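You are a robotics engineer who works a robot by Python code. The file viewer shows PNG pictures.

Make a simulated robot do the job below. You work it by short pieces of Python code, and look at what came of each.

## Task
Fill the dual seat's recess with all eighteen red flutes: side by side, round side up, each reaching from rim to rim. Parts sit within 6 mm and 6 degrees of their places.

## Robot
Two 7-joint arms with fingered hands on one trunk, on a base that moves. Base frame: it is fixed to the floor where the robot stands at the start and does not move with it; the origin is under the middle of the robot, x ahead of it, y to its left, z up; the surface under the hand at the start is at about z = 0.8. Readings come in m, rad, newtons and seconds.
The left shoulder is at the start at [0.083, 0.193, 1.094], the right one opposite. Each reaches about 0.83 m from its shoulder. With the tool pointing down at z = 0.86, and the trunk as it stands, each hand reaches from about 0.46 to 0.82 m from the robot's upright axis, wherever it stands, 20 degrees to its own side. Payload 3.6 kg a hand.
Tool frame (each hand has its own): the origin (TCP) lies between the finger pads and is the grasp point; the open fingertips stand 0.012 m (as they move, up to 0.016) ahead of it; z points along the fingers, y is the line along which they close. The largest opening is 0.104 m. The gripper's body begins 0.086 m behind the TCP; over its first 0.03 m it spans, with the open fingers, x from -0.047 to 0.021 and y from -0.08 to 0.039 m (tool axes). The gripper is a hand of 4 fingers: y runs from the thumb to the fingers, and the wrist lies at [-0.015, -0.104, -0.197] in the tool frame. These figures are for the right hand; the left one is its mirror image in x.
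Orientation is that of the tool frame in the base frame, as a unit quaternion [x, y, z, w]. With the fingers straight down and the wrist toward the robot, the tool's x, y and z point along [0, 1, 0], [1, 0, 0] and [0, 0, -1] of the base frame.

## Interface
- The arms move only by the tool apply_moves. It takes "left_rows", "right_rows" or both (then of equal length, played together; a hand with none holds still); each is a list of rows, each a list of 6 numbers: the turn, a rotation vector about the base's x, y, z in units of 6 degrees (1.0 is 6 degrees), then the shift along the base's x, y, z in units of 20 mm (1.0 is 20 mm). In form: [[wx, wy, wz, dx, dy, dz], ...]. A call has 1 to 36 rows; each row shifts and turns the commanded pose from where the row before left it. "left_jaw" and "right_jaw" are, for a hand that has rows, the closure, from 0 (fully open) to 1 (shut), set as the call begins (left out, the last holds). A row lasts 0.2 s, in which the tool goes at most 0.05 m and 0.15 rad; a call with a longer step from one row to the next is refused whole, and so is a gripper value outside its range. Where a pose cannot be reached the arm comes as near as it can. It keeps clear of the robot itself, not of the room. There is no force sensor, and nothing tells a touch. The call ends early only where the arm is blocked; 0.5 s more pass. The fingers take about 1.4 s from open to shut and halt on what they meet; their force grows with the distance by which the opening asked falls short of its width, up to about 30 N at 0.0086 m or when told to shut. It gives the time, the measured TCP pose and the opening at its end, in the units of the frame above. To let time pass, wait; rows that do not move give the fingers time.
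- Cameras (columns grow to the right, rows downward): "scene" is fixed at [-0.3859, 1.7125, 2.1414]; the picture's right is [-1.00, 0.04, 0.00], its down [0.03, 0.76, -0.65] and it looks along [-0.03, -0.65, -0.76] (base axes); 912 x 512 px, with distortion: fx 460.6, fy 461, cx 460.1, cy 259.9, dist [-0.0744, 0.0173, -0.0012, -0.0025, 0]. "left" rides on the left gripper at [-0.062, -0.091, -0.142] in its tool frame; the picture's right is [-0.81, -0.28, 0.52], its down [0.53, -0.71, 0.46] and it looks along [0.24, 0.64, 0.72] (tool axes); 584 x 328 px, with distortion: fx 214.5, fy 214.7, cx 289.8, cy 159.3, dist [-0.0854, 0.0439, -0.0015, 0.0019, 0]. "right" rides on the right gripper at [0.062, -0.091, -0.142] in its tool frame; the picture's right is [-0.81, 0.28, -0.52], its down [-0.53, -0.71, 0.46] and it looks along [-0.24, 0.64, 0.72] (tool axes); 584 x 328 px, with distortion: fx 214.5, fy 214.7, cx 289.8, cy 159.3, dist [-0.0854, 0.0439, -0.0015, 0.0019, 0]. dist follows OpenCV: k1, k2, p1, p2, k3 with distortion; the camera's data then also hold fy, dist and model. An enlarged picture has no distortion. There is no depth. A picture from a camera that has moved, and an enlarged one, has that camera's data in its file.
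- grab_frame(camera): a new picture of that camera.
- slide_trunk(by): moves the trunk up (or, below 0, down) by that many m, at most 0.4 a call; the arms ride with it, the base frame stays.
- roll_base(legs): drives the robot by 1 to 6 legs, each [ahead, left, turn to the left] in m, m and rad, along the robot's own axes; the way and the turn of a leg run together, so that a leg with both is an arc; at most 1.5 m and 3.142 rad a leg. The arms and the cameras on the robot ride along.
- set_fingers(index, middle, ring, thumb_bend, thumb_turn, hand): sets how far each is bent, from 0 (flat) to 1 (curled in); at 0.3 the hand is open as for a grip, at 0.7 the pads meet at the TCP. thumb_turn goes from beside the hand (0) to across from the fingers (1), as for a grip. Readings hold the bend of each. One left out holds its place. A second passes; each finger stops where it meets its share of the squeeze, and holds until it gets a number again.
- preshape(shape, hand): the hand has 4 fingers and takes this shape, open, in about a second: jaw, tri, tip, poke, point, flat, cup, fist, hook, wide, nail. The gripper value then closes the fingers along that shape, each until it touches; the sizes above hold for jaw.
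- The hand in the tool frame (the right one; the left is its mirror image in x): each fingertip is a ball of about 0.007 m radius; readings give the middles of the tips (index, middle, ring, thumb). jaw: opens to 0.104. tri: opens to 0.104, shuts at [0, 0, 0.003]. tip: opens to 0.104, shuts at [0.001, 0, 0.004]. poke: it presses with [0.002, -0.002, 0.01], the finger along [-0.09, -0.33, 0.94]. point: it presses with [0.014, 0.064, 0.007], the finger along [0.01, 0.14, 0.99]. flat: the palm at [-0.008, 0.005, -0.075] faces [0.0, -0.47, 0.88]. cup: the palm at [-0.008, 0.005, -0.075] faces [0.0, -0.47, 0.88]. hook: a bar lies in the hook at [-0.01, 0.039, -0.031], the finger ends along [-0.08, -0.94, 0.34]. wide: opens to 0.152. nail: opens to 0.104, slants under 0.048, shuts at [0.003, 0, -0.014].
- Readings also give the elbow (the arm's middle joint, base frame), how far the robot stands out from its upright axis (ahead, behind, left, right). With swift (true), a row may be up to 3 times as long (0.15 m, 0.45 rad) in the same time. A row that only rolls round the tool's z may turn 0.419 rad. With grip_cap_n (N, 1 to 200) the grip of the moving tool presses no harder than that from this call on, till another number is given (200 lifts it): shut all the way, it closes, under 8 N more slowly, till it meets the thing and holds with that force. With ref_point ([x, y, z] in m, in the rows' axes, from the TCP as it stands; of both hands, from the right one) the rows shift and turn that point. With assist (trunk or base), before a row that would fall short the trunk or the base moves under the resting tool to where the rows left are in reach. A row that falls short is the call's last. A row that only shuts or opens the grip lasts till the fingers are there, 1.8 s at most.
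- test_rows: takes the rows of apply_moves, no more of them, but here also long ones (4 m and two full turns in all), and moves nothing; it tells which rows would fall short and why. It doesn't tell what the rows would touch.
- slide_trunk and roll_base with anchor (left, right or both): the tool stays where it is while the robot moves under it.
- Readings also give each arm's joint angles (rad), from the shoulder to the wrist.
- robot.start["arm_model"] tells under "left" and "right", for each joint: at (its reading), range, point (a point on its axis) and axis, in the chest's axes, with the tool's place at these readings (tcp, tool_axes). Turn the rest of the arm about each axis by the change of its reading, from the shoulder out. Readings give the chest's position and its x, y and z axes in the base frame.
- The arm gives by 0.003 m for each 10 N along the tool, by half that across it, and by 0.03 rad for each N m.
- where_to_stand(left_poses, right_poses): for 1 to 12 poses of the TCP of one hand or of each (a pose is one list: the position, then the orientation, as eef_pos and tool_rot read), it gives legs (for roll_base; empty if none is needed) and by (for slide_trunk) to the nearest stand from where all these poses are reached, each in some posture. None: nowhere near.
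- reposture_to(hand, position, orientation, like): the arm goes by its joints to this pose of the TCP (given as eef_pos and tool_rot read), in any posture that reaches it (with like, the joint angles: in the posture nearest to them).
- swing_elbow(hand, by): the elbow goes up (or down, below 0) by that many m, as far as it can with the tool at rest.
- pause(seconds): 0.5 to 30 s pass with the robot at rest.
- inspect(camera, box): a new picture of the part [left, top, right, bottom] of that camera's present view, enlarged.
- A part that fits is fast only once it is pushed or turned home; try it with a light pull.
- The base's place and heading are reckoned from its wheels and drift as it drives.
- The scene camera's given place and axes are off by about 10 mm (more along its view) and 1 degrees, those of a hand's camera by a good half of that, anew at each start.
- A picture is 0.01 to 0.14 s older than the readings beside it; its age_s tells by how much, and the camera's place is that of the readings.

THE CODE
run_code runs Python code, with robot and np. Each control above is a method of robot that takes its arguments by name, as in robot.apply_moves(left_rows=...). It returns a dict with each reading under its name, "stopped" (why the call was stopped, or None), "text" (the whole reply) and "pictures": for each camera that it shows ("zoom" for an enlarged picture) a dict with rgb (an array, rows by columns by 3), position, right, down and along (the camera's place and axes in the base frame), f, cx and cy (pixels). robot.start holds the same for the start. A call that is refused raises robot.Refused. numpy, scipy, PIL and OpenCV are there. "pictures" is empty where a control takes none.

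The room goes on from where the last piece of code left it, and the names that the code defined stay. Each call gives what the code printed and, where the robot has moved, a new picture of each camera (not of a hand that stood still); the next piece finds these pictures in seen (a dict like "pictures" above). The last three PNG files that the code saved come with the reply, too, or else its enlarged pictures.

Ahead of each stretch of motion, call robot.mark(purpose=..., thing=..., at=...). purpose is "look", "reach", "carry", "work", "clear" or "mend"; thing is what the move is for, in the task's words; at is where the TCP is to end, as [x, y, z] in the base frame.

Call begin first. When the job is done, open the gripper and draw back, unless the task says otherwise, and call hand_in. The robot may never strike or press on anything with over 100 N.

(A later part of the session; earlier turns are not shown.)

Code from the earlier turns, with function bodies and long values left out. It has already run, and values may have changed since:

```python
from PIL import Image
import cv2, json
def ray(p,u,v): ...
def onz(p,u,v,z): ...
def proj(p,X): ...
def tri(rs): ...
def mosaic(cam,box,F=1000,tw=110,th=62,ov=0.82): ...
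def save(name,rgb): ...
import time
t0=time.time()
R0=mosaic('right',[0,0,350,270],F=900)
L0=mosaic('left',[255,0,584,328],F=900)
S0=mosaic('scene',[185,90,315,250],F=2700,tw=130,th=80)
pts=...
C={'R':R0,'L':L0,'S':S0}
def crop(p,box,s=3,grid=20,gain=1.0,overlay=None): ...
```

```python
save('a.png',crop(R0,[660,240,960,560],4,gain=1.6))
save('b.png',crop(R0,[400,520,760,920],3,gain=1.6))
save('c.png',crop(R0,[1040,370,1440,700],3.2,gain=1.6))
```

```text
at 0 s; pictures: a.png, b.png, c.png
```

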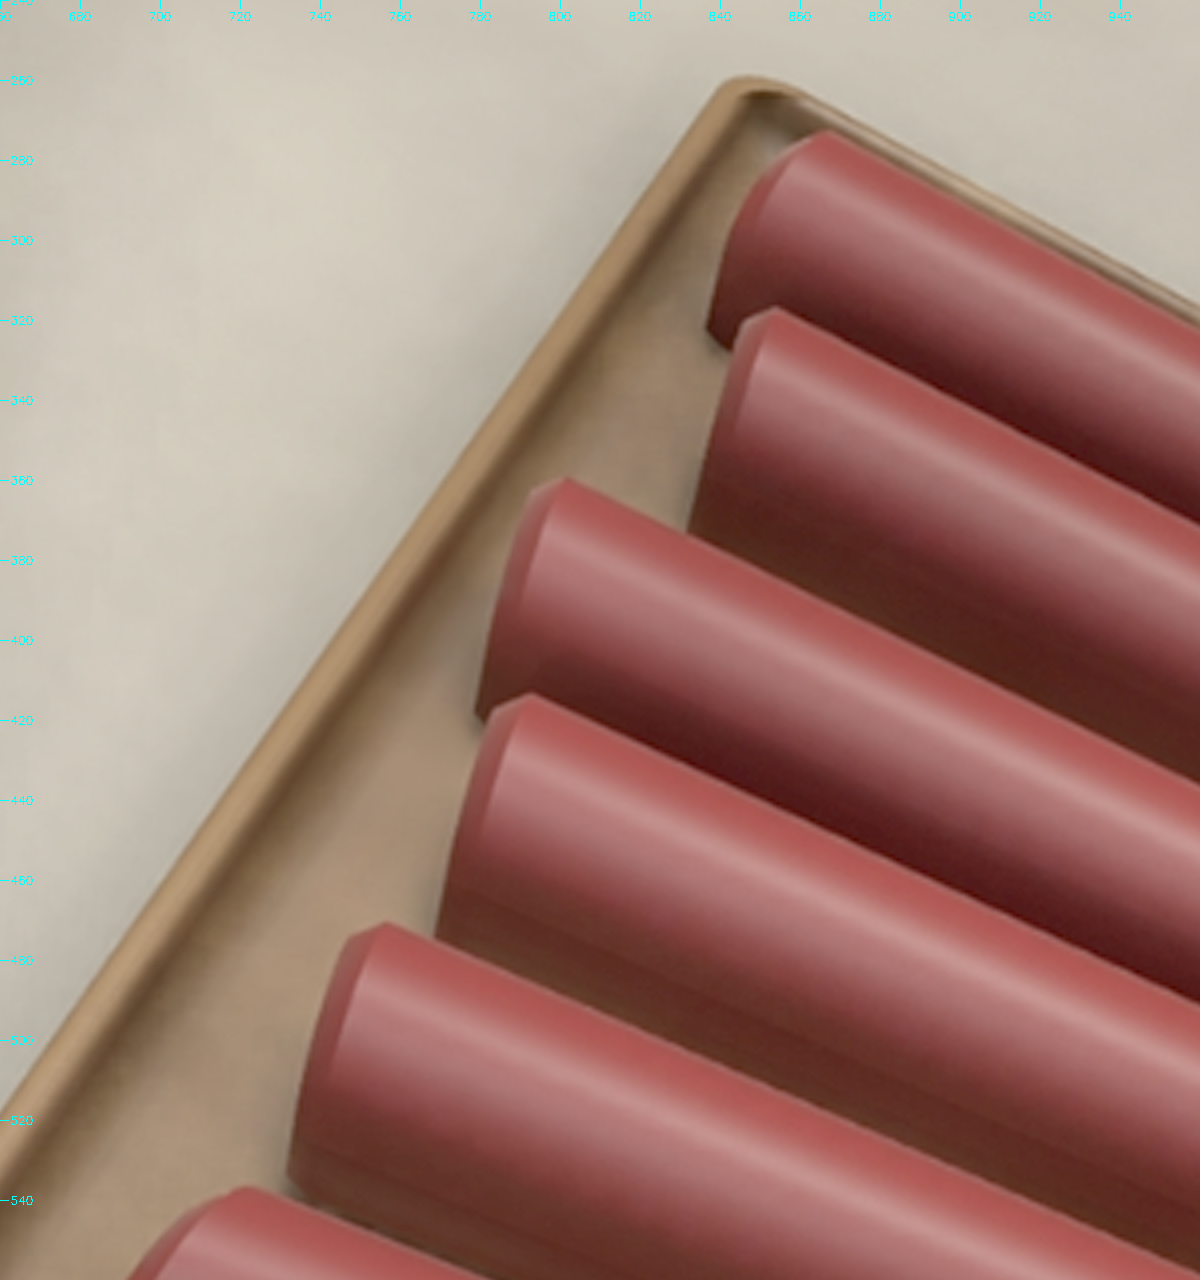

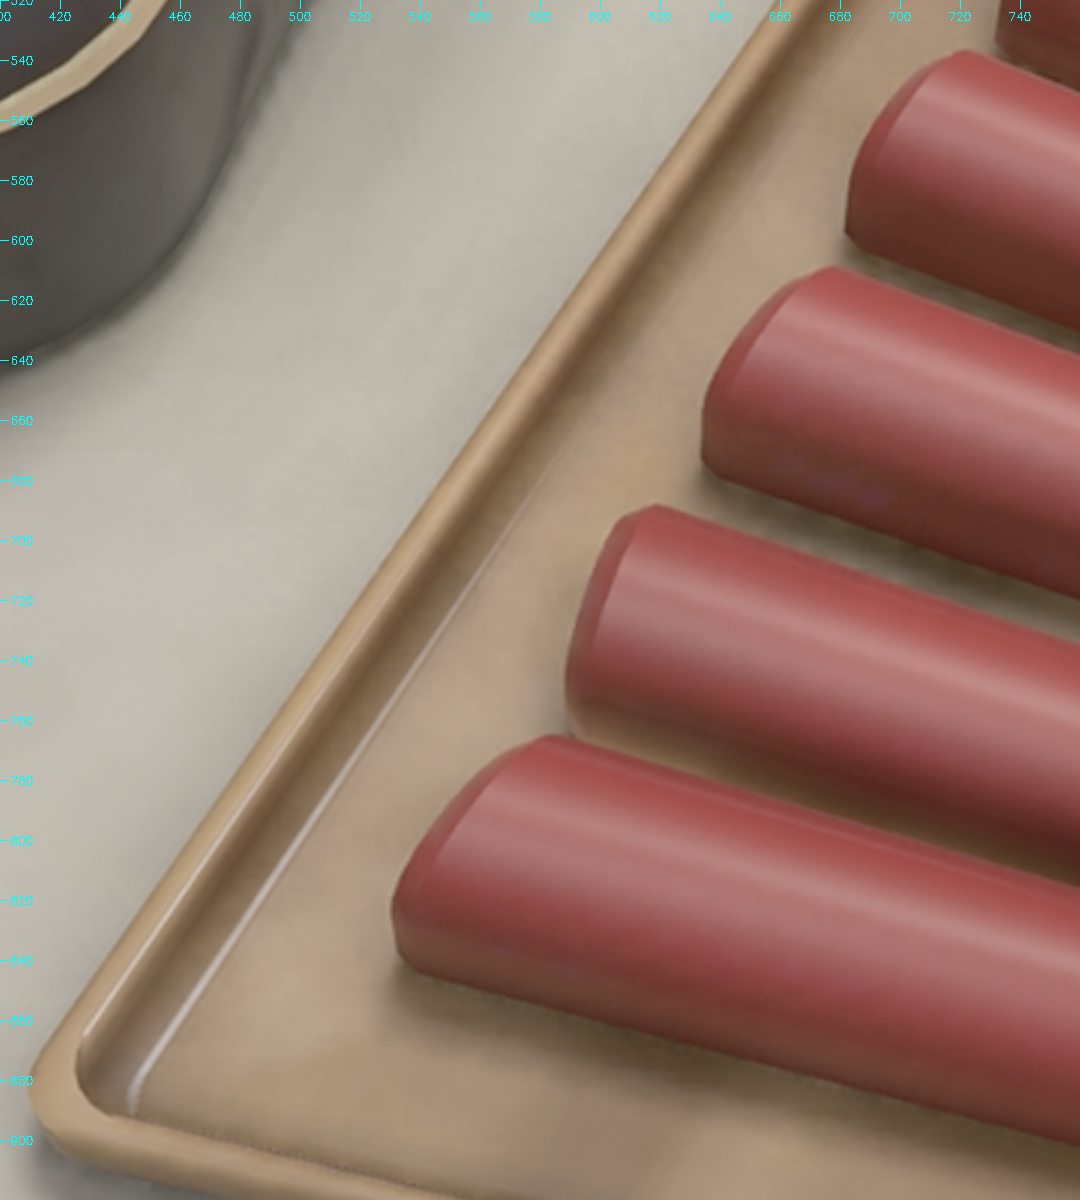

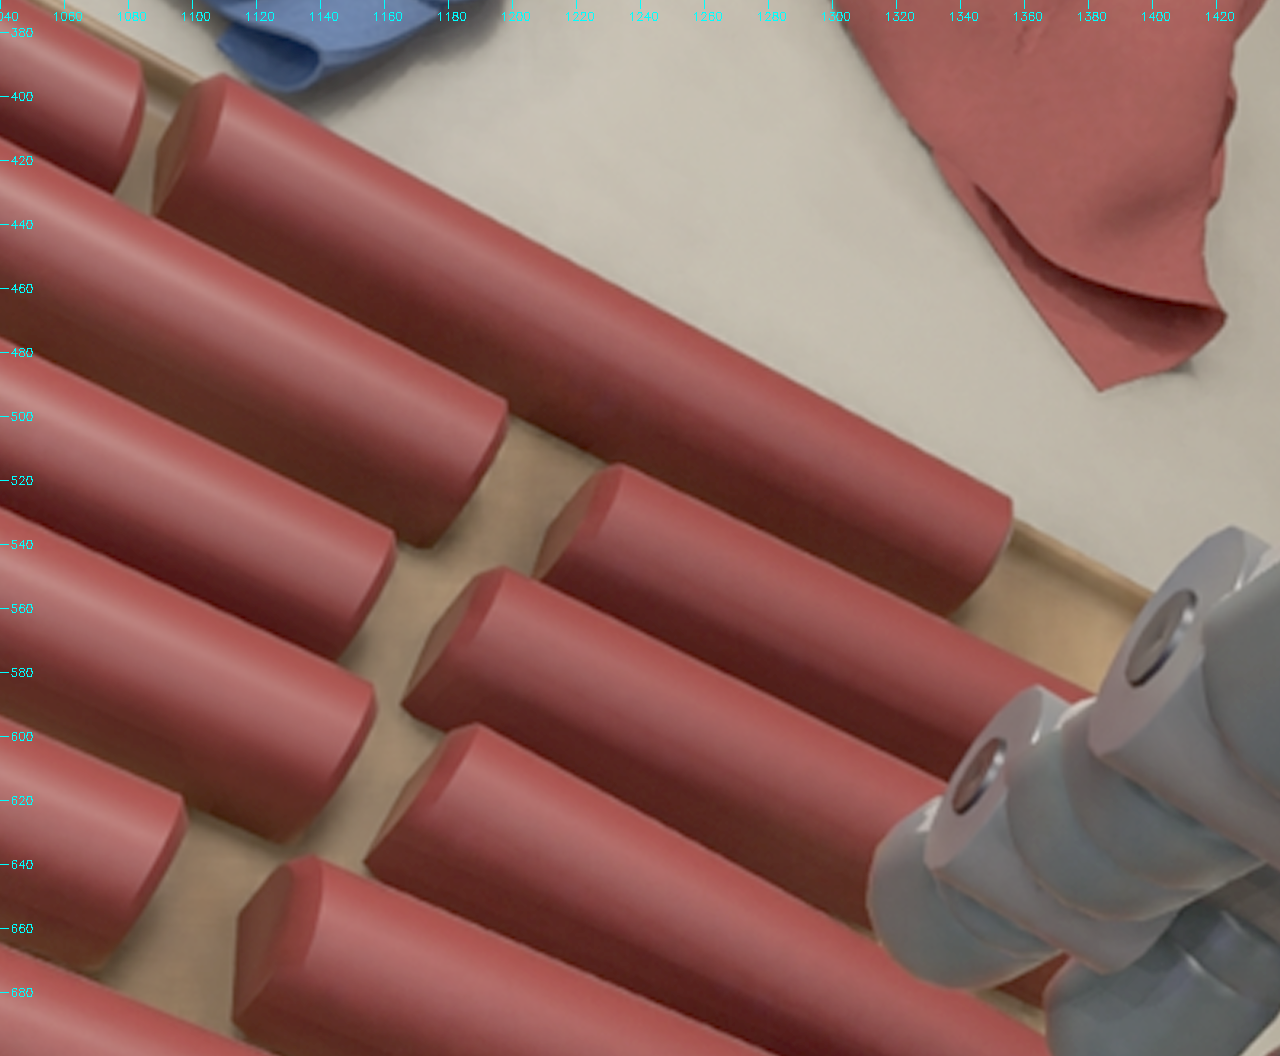

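```python
def hcat(ims):
    h=max(i.shape[0] for i in ims); return np.hstack([np.pad(i,((0,h-i.shape[0]),(0,4),(0,0))) for i in ims])
def vcat(ims):
    w=max(i.shape[1] for i in ims); return np.vstack([np.pad(i,((0,4),(0,w-i.shape[1]),(0,0))) for i in ims])
save('a.png',vcat([hcat([crop(R0,[510,70,610,170],5,gain=2),crop(R0,[260,460,360,560],5,gain=2)]),hcat([crop(L0,[525,640,625,740],5,gain=2),crop(L0,[1170,970,1270,1070],5,gain=2)])]))
save('b.png',vcat([hcat([crop(S0,[130,400,230,500],5,gain=2),crop(S0,[300,760,400,860],5,gain=2)]),hcat([crop(S0,[470,720,570,820],5,gain=2),crop(S0,[160,340,260,440],5,gain=2)])]))
save('c.png',crop(L0,[880,0,1427,400],2.5,gain=1.5))
```

```text
at 0 s; pictures: a.png, b.png, c.png
```

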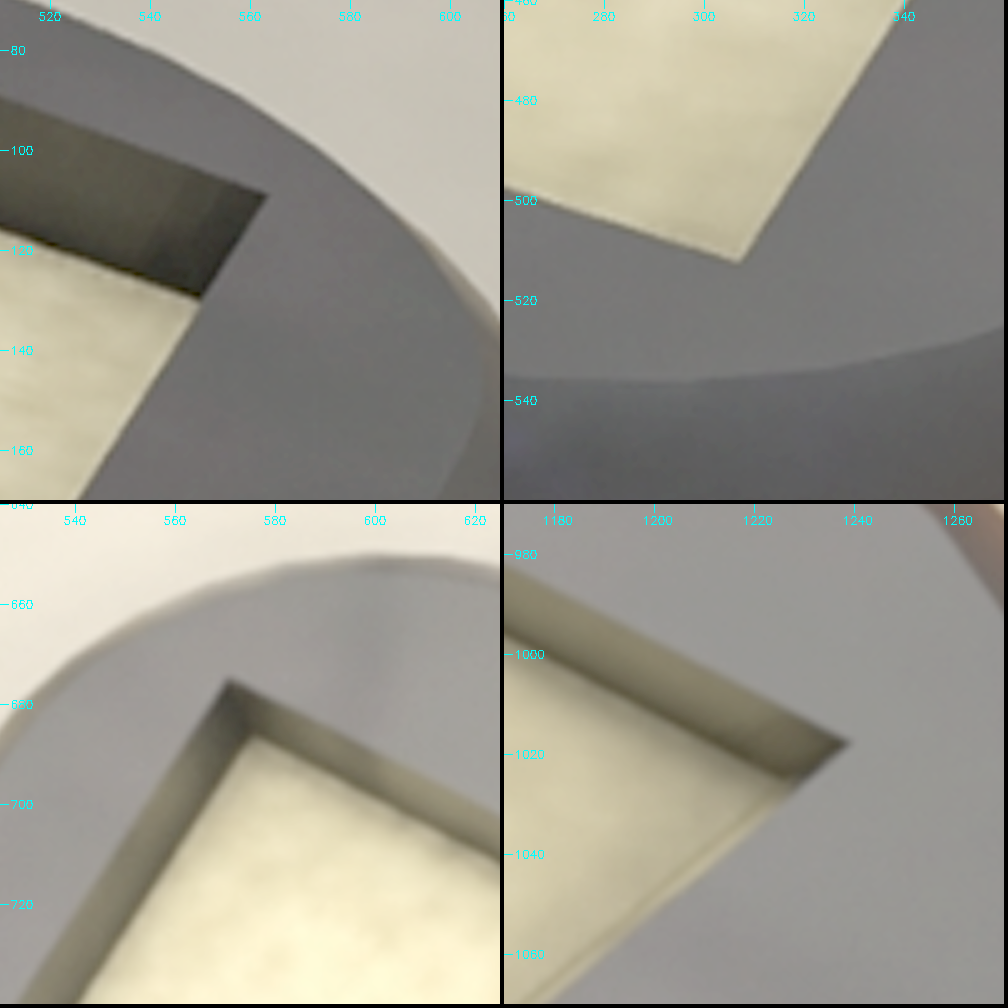

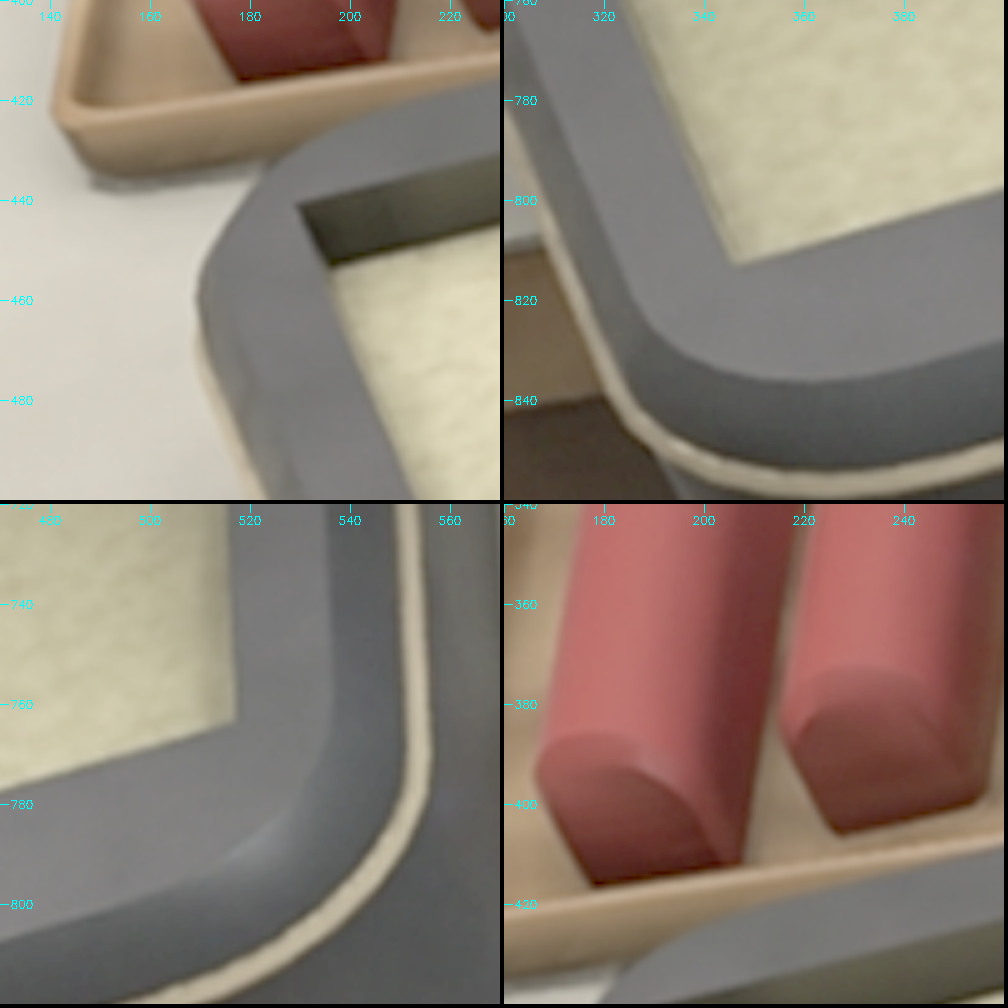

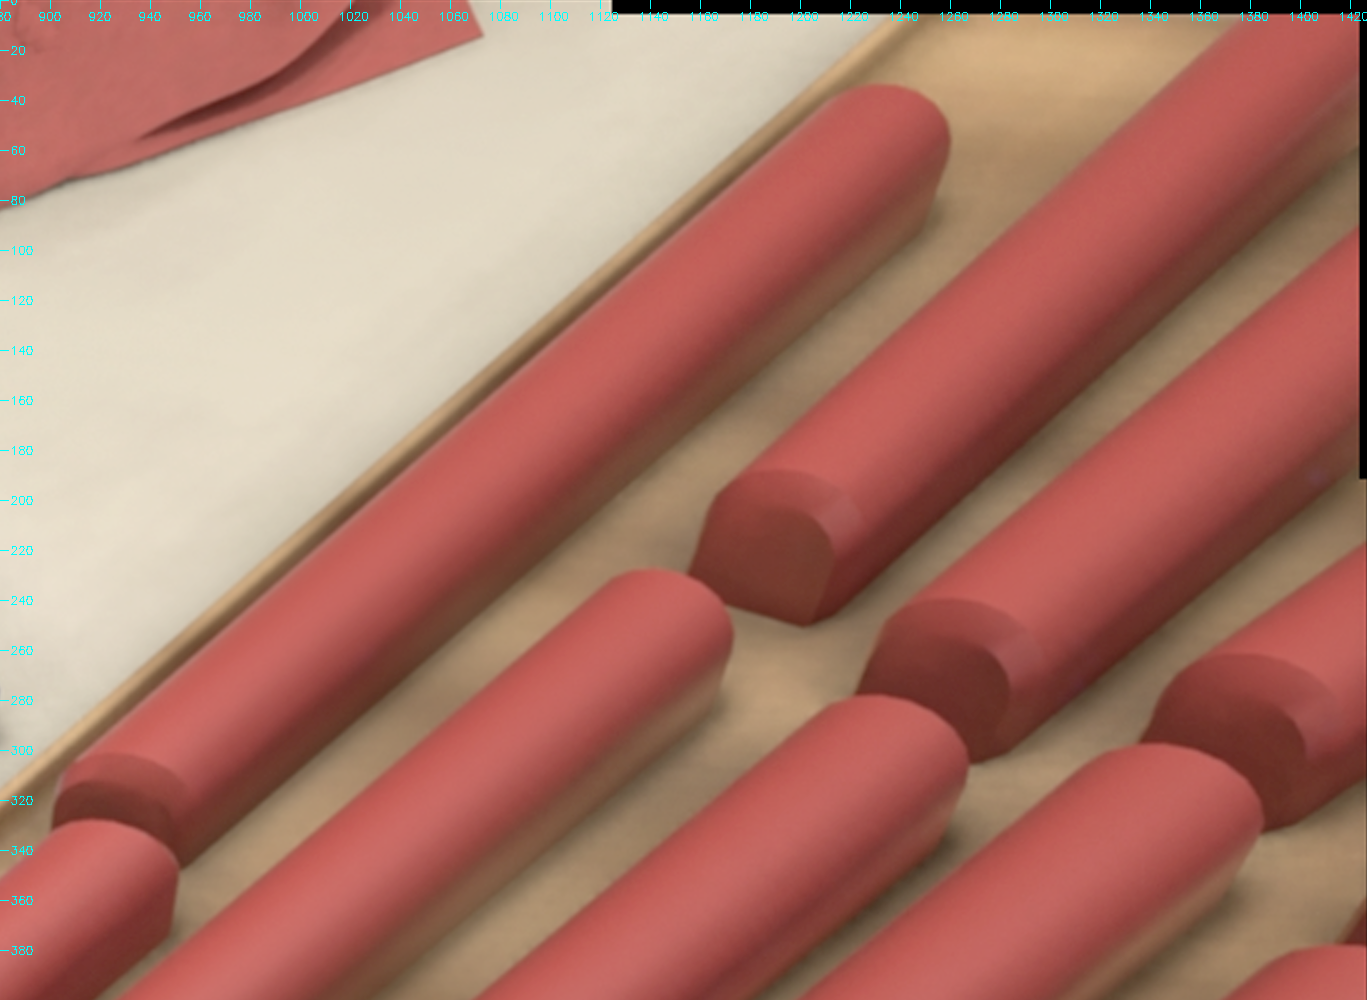

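```python
from scipy.optimize import least_squares
from scipy.spatial.transform import Rotation as Rot
def corr(p,c):
    A=np.stack([p['right'],p['down'],p['along']],1)
    U,_,Vt=np.linalg.svd(A);A=U@Vt
    q=dict(p); q['position']=np.array(p['position'])+A@c[:3]
    B=A@Rot.from_rotvec(c[3:6]).as_matrix()
    q['right'],q['down'],q['along']=B.T
    return q
obs={ # name: (zgroup, views)
'sfw':('rim',{'R':(563.4,109.2),'L':(570.8,674.8),'S':(189.4,441)}),
'snw':('rim',{'R':(307,512.4),'L':(1239,1017.6)}),
'sfn':('rim',{'S':(345.6,813)}),
'snn':('rim',{'S':(517.2,763.4)}),
'a0n':('tray',{'R':(836.5,322),'L':(734.5,551.5)}),
'a0f':('tray',{'L':(705.5,529),'S':(178,416.5)}),
'a1n':('tray',{'L':(816,572.5),'S':(254.5,399.5)}),
'a1f':('tray',{'L':(773,556),'S':(226.5,406.5)}),
'a2n':('tray',{'R':(779,418),'L':(890,633.5)}),
'a4n':('tray',{'R':(731.5,534),'L':(1090,719)}),
'a5n':('tray',{'R':(681.7,597),'L':(1204,789)}),
'a6n':('tray',{'R':(633.7,674),'L':(1345,865)}),
'b2n':('tray',{'R':(1165.5,590),'L':(1267,305)}),
'b1n':('tray',{'R':(1207,550),'L':(1202,250)}),
'b3n':('tray',{'R':(1153.5,639),'L':(1384,333)}),
'red':(None,{'R':(1383.5,492),'L':(1073,14.5),'S':(104,191)}),
'blue':(None,{'R':(1074,204),'L':(523,299)}),
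'yel':(None,{'R':(926,76),'L':(438,472)}),
}
del obs['yel']; del obs['blue']
names=list(obs)
def unpack(x):
    cs={k:x[6*i:6*i+6] for i,k in enumerate('RLS')}
    zg={'rim':x[18],'tray':x[19]}
    P={n:x[20+3*i:23+3*i] for i,n in enumerate(names)}
    return cs,zg,P
def res(x):
    cs,zg,P=unpack(x); r=[]
    cc={k:corr(C[k],cs[k]) for k in 'RLS'}
    for k in 'RL': r+=list(cs[k][:3]/0.004)+list(cs[k][3:]/0.007)
    r+=list(cs['S'][:3]/np.array([.007,.007,.015]))+list(cs['S'][3:]/0.012)
    for n,(g,v) in obs.items():
        for k,uv in v.items(): r+=list((proj(cc[k],P[n])[0]-uv)/1.0)
        if g: r.append((P[n][2]-zg[g])/0.0002)
    # symmetric trapezoid
    w=P['sfw']-P['snw']; nn=P['sfn']-P['snn']; ax=(P['sfn']+P['snn']-P['sfw']-P['snw'])/2
    r.append((w@ax)/np.linalg.norm(w)/0.001); r.append((nn@ax)/np.linalg.norm(ax)/0.0005)
    return np.array(r)
x0=np.zeros(20+3*len(names));x0[18:20]=.86,.80
for i,n in enumerate(names):
    g,v=obs[n];k=list(v)[0]; x0[20+3*i:23+3*i]=onz(C[k],*v[k],.86 if g=='rim' else .8)
s=least_squares(res,x0,loss='soft_l1',x_scale=0.001)
cs,zg,P=unpack(s.x)
print(s.cost,zg)
for k in cs: print(k,(cs[k][:3]*1000).round(1),np.degrees(cs[k][3:]).round(2))
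cc={k:corr(C[k],cs[k]) for k in 'RLS'}
for n in names: print(n,P[n].round(4),{k:(proj(cc[k],P[n])[0]-uv).round(1).tolist() for k,uv in obs[n][1].items()})
w=P['sfw']-P['snw']; nn=P['sfn']-P['snn']; ax=(P['sfn']+P['snn']-P['sfw']-P['snw'])/2
print(np.linalg.norm(w),np.linalg.norm(nn),np.linalg.norm(ax),np.degrees(np.arctan2(ax[1],ax[0])))
print(np.linalg.norm(P['a0n']-P['a0f']),np.linalg.norm(P['a1n']-P['a1f']))
for z in (.845,.85,.855): print(z,onz(cc['L'],575.6,686,z).round(4),onz(cc['S'],196,453.6,z).round(4))
```

```text
12.621522974356225 {'rim': np.float64(0.8657520146575143), 'tray': np.float64(0.8091245166104678)}
R [-1.7 -0.2  4.6] [0.14 0.14 0.04]
L [ -0.1  -0.4 -12.5] [-0.09  0.1  -0.29]
S [-1.4  1.1 -3.1] [-0.44 -0.16  0.33]
sfw [ 0.7033 -0.0111  0.8657] {'R': [-0.1, 0.0], 'L': [0.1, -0.4], 'S': [-0.1, -0.1]}
snw [ 0.4897 -0.0986  0.8658] {'R': [0.1, -0.0], 'L': [-0.1, 0.2]}
sfn [0.4702 0.4011 0.8658] {'S': [0.1, -0.0]}
snn [0.3667 0.3587 0.8658] {'S': [0.1, -0.0]}
a0n [ 0.7496 -0.1213  0.8091] {'R': [0.1, -0.1], 'L': [0.1, 0.1]}
a0f [ 0.7707 -0.12    0.8091] {'L': [0.1, -0.0], 'S': [-0.0, 0.3]}
a1n [ 0.7158 -0.1395  0.8091] {'L': [0.2, 0.1], 'S': [-0.3, 0.3]}
a1f [ 0.7359 -0.1321  0.8091] {'L': [-0.0, 0.1], 'S': [-0.1, -0.3]}
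a2n [ 0.6703 -0.1403  0.8091] {'R': [-0.1, -0.0], 'L': [0.0, -0.1]}
a4n [ 0.5988 -0.1648  0.8091] {'R': [-0.0, -0.3], 'L': [0.1, -0.0]}
a5n [ 0.559  -0.1702  0.8092] {'R': [-0.0, 0.6], 'L': [-0.3, -0.1]}
a6n [ 0.5199 -0.1787  0.8091] {'R': [0.2, -0.3], 'L': [0.1, 0.3]}
b2n [ 0.7209 -0.3465  0.8091] {'R': [-0.2, -1.3], 'L': [0.4, -0.1]}
b1n [ 0.7632 -0.3589  0.8091] {'R': [-1.4, 6.4], 'L': [-0.4, -1.1]}
b3n [ 0.6832 -0.354   0.8091] {'R': [0.1, 0.2], 'L': [-0.1, 0.1]}
red [ 0.9458 -0.4615  0.8043] {'R': [0.9, -0.2], 'L': [-0.2, 0.4], 'S': [0.4, -0.2]}
0.23085480520642743 0.1118730873588836 0.4697417338469083 112.26872620311441
0.021193569310694528 0.021394388136653675
0.845 [ 0.708  -0.0123  0.845 ] [ 0.7107 -0.0228  0.845 ]
0.85 [ 0.7053 -0.0116  0.85  ] [ 0.7065 -0.0161  0.85  ]
0.855 [ 0.7025 -0.0109  0.855 ] [ 0.7023 -0.0094  0.855 ]
at 0 s; pictures: none, as the robot has not moved
```

```python
def ortho(p,z,xr,yr,res=0.0005,grid=0.05):
    xs=np.arange(xr[1],xr[0],-res); ys=np.arange(yr[1],yr[0],-res)
    X,Y=np.meshgrid(xs,ys,indexing='ij')
    uv=proj(p,np.stack([X.ravel(),Y.ravel(),np.full(X.size,z)],1)).astype(np.float32)
    im=cv2.remap(p['rgb'],uv[:,0].reshape(X.shape),uv[:,1].reshape(X.shape),cv2.INTER_LINEAR)
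    if grid:
        for x in np.arange(np.ceil(xr[0]/grid)*grid,xr[1],grid):
            r=int((xr[1]-x)/res); cv2.line(im,(0,r),(14,r),(0,255,255),1); cv2.putText(im,'%.2f'%x,(16,r+4),0,0.4,(0,255,255),1)
        for y in np.arange(np.ceil(yr[0]/grid)*grid,yr[1],grid):
            c=int((yr[1]-y)/res); cv2.line(im,(c,0),(c,14),(0,255,255),1); cv2.putText(im,'%.2f'%y,(c-18,26),0,0.4,(0,255,255),1)
    return im
save('a.png',ortho(cc['R'],0.826,(0.36,0.86),(-0.6,-0.05)))
save('b.png',ortho(cc['S'],0.826,(0.36,0.86),(-0.6,-0.05)))
save('c.png',ortho(cc['L'],0.826,(0.36,0.86),(-0.6,-0.05)))
```

```text
at 0 s; pictures: a.png, b.png, c.png
```

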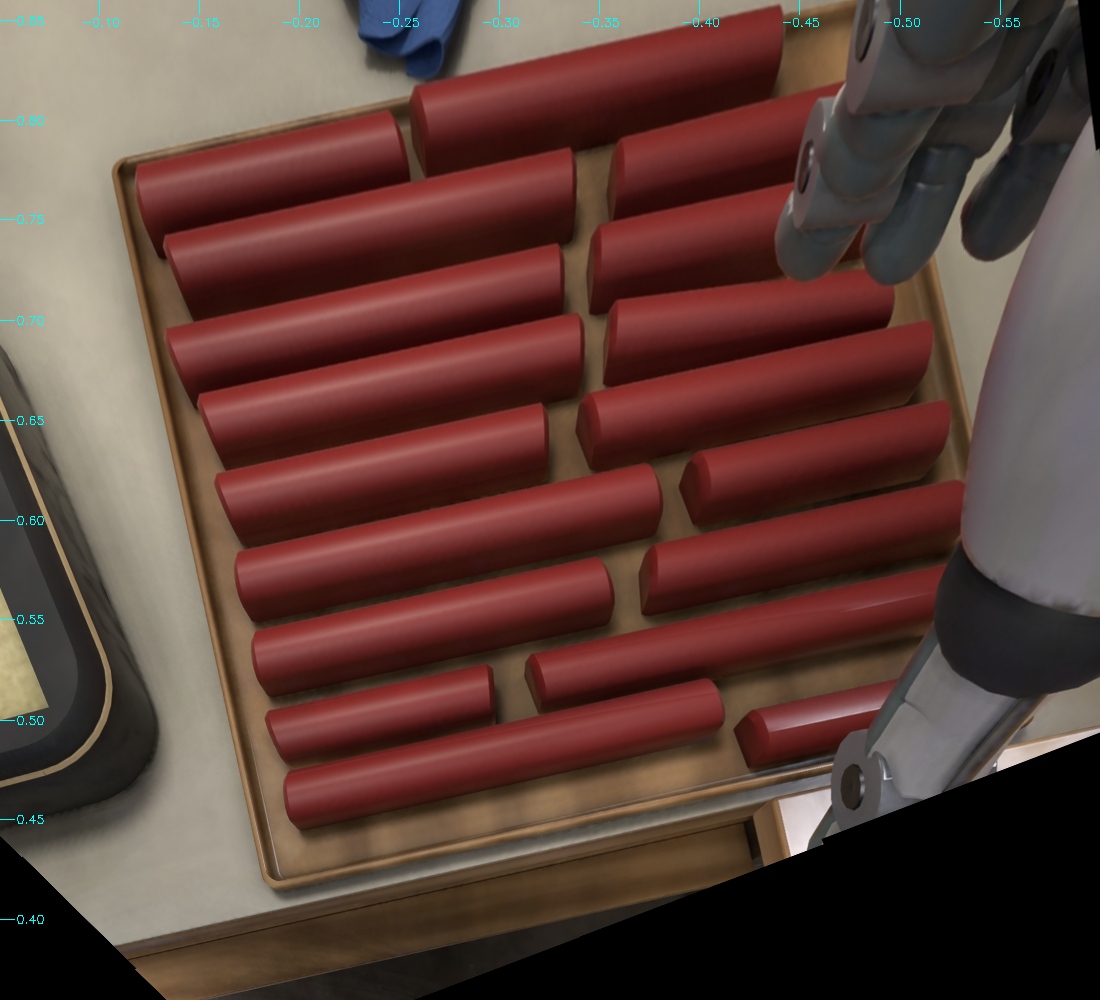

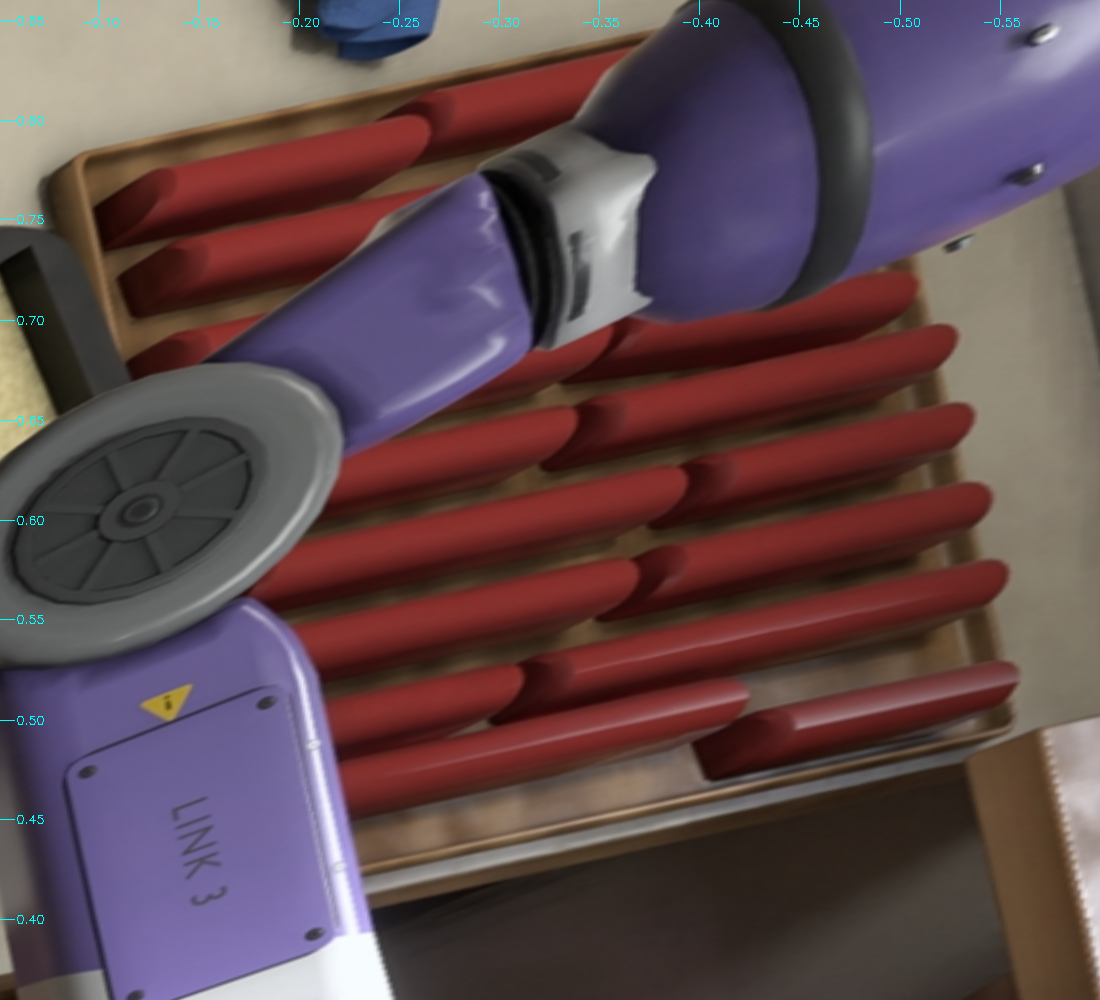

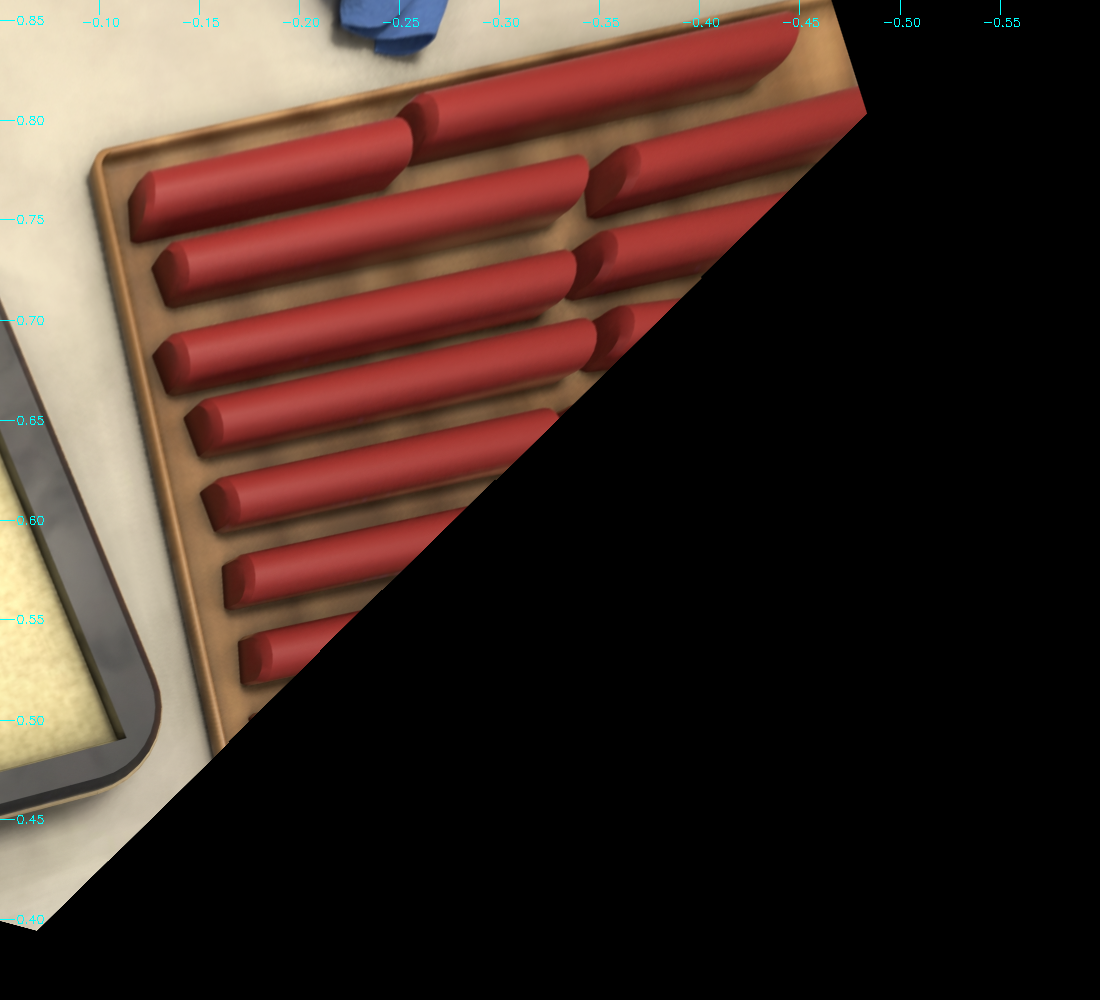

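```python
from scipy.spatial import ConvexHull
from scipy.ndimage import map_coordinates, gaussian_filter
def o2w(c,r): return np.array([0.86-r*0.0005,-0.05-c*0.0005])
init={'A0':((140,205),(405,148)),'A1':((168,270),(575,183)),'A2':((170,360),(562,278)),'A3':((203,425),(583,345)),'A4':((219,503),(548,433)),
'A5':((236,580),(660,493)),'A6':((253,660),(612,585)),'A7':((270,735),(493,690)),'A8':((286,798),(722,705)),
'B0':((415,122),(780,42)),'B1':((617,175),(895,108)),'B2':((595,258),(872,203)),'B3':((612,335),(890,300)),'B4':((587,425),(925,352)),'B5':((693,480),(942,428)),
'B6':((648,574),(965,507)),'B7':((534,677),(982,585)),'B8':((748,735),(995,685))}
FL={}
for n,(a,b) in init.items():
    a=o2w(*a);b=o2w(*b);c=(a+b)/2;d=a-b
    FL[n]=np.array([c[0],c[1],np.arctan2(d[1],d[0])-np.pi/2,np.linalg.norm(d),0.0])  # x,y,yaw(across dir),L,slant
shape=np.array([0.025,0.012,0.022,0.002,0.003,0.003,2.0]) # W,Hs,H,cw,ch,cl,exp
TH=np.linspace(0,np.pi,17)
def fverts_local(L,sl,sh):
    W,Hs,H,cw,ch,cl,e=sh
    def sec(W,Hs,H):
        c=np.cos(TH);s_=np.sin(TH).clip(0)
        u=np.r_[W/2,W/2*np.sign(c)*np.abs(c)**(2/e),-W/2]; z=np.r_[0,Hs+(H-Hs)*s_**(2/e),0]; return u,z
    out=[]
    for sg in (1,-1):
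        u,z=sec(W,Hs,H); out.append(np.stack([u,sg*(L/2-cl+sl*u),z],1))
        u,z=sec(W-2*cw,Hs*(H-ch)/H,H-ch); out.append(np.stack([u,sg*(L/2+sl*u),z],1))
    return np.vstack(out)
def fverts(f,z,sh):
    V=fverts_local(f[3],f[4],sh); c,s_=np.cos(f[2]),np.sin(f[2])
    return np.stack([f[0]+c*V[:,0]-s_*V[:,1],f[1]+s_*V[:,0]+c*V[:,1],z+V[:,2]],1)
def redness(rgb):
    r=rgb.astype(np.float32)+4
    return gaussian_filter(np.log(r[...,0]/r[...,1]),0.8), gaussian_filter(np.log(r.sum(2)),0.8)
def hull_overlay(p,Vs,col=(0,255,0)):
    ov=[]
    for V in Vs:
        uv=proj(p,V); h=ConvexHull(uv).vertices; ov.append((uv[np.r_[h,h[0]]],col))
    return ov
def show(p,Vs,box=None,s=1,gain=1.3,extra=[]):
    h,w=p['rgb'].shape[:2]
    return crop(p,box or [0,0,w,h],s,grid=100 if s<2 else 20,gain=gain,overlay=hull_overlay(p,Vs)+extra)
ztray=zg['tray']
Vs=[fverts(f,ztray,shape) for f in FL.values()]
save('a.png',show(cc['R'],Vs,[500,240,1500,1100],1.4))
save('b.png',show(cc['L'],Vs,[650,0,1427,900],1.4))
save('c.png',show(cc['S'],Vs,[130,70,660,440],2.4))
```

```text
at 0 s; pictures: a.png, b.png, c.png
```

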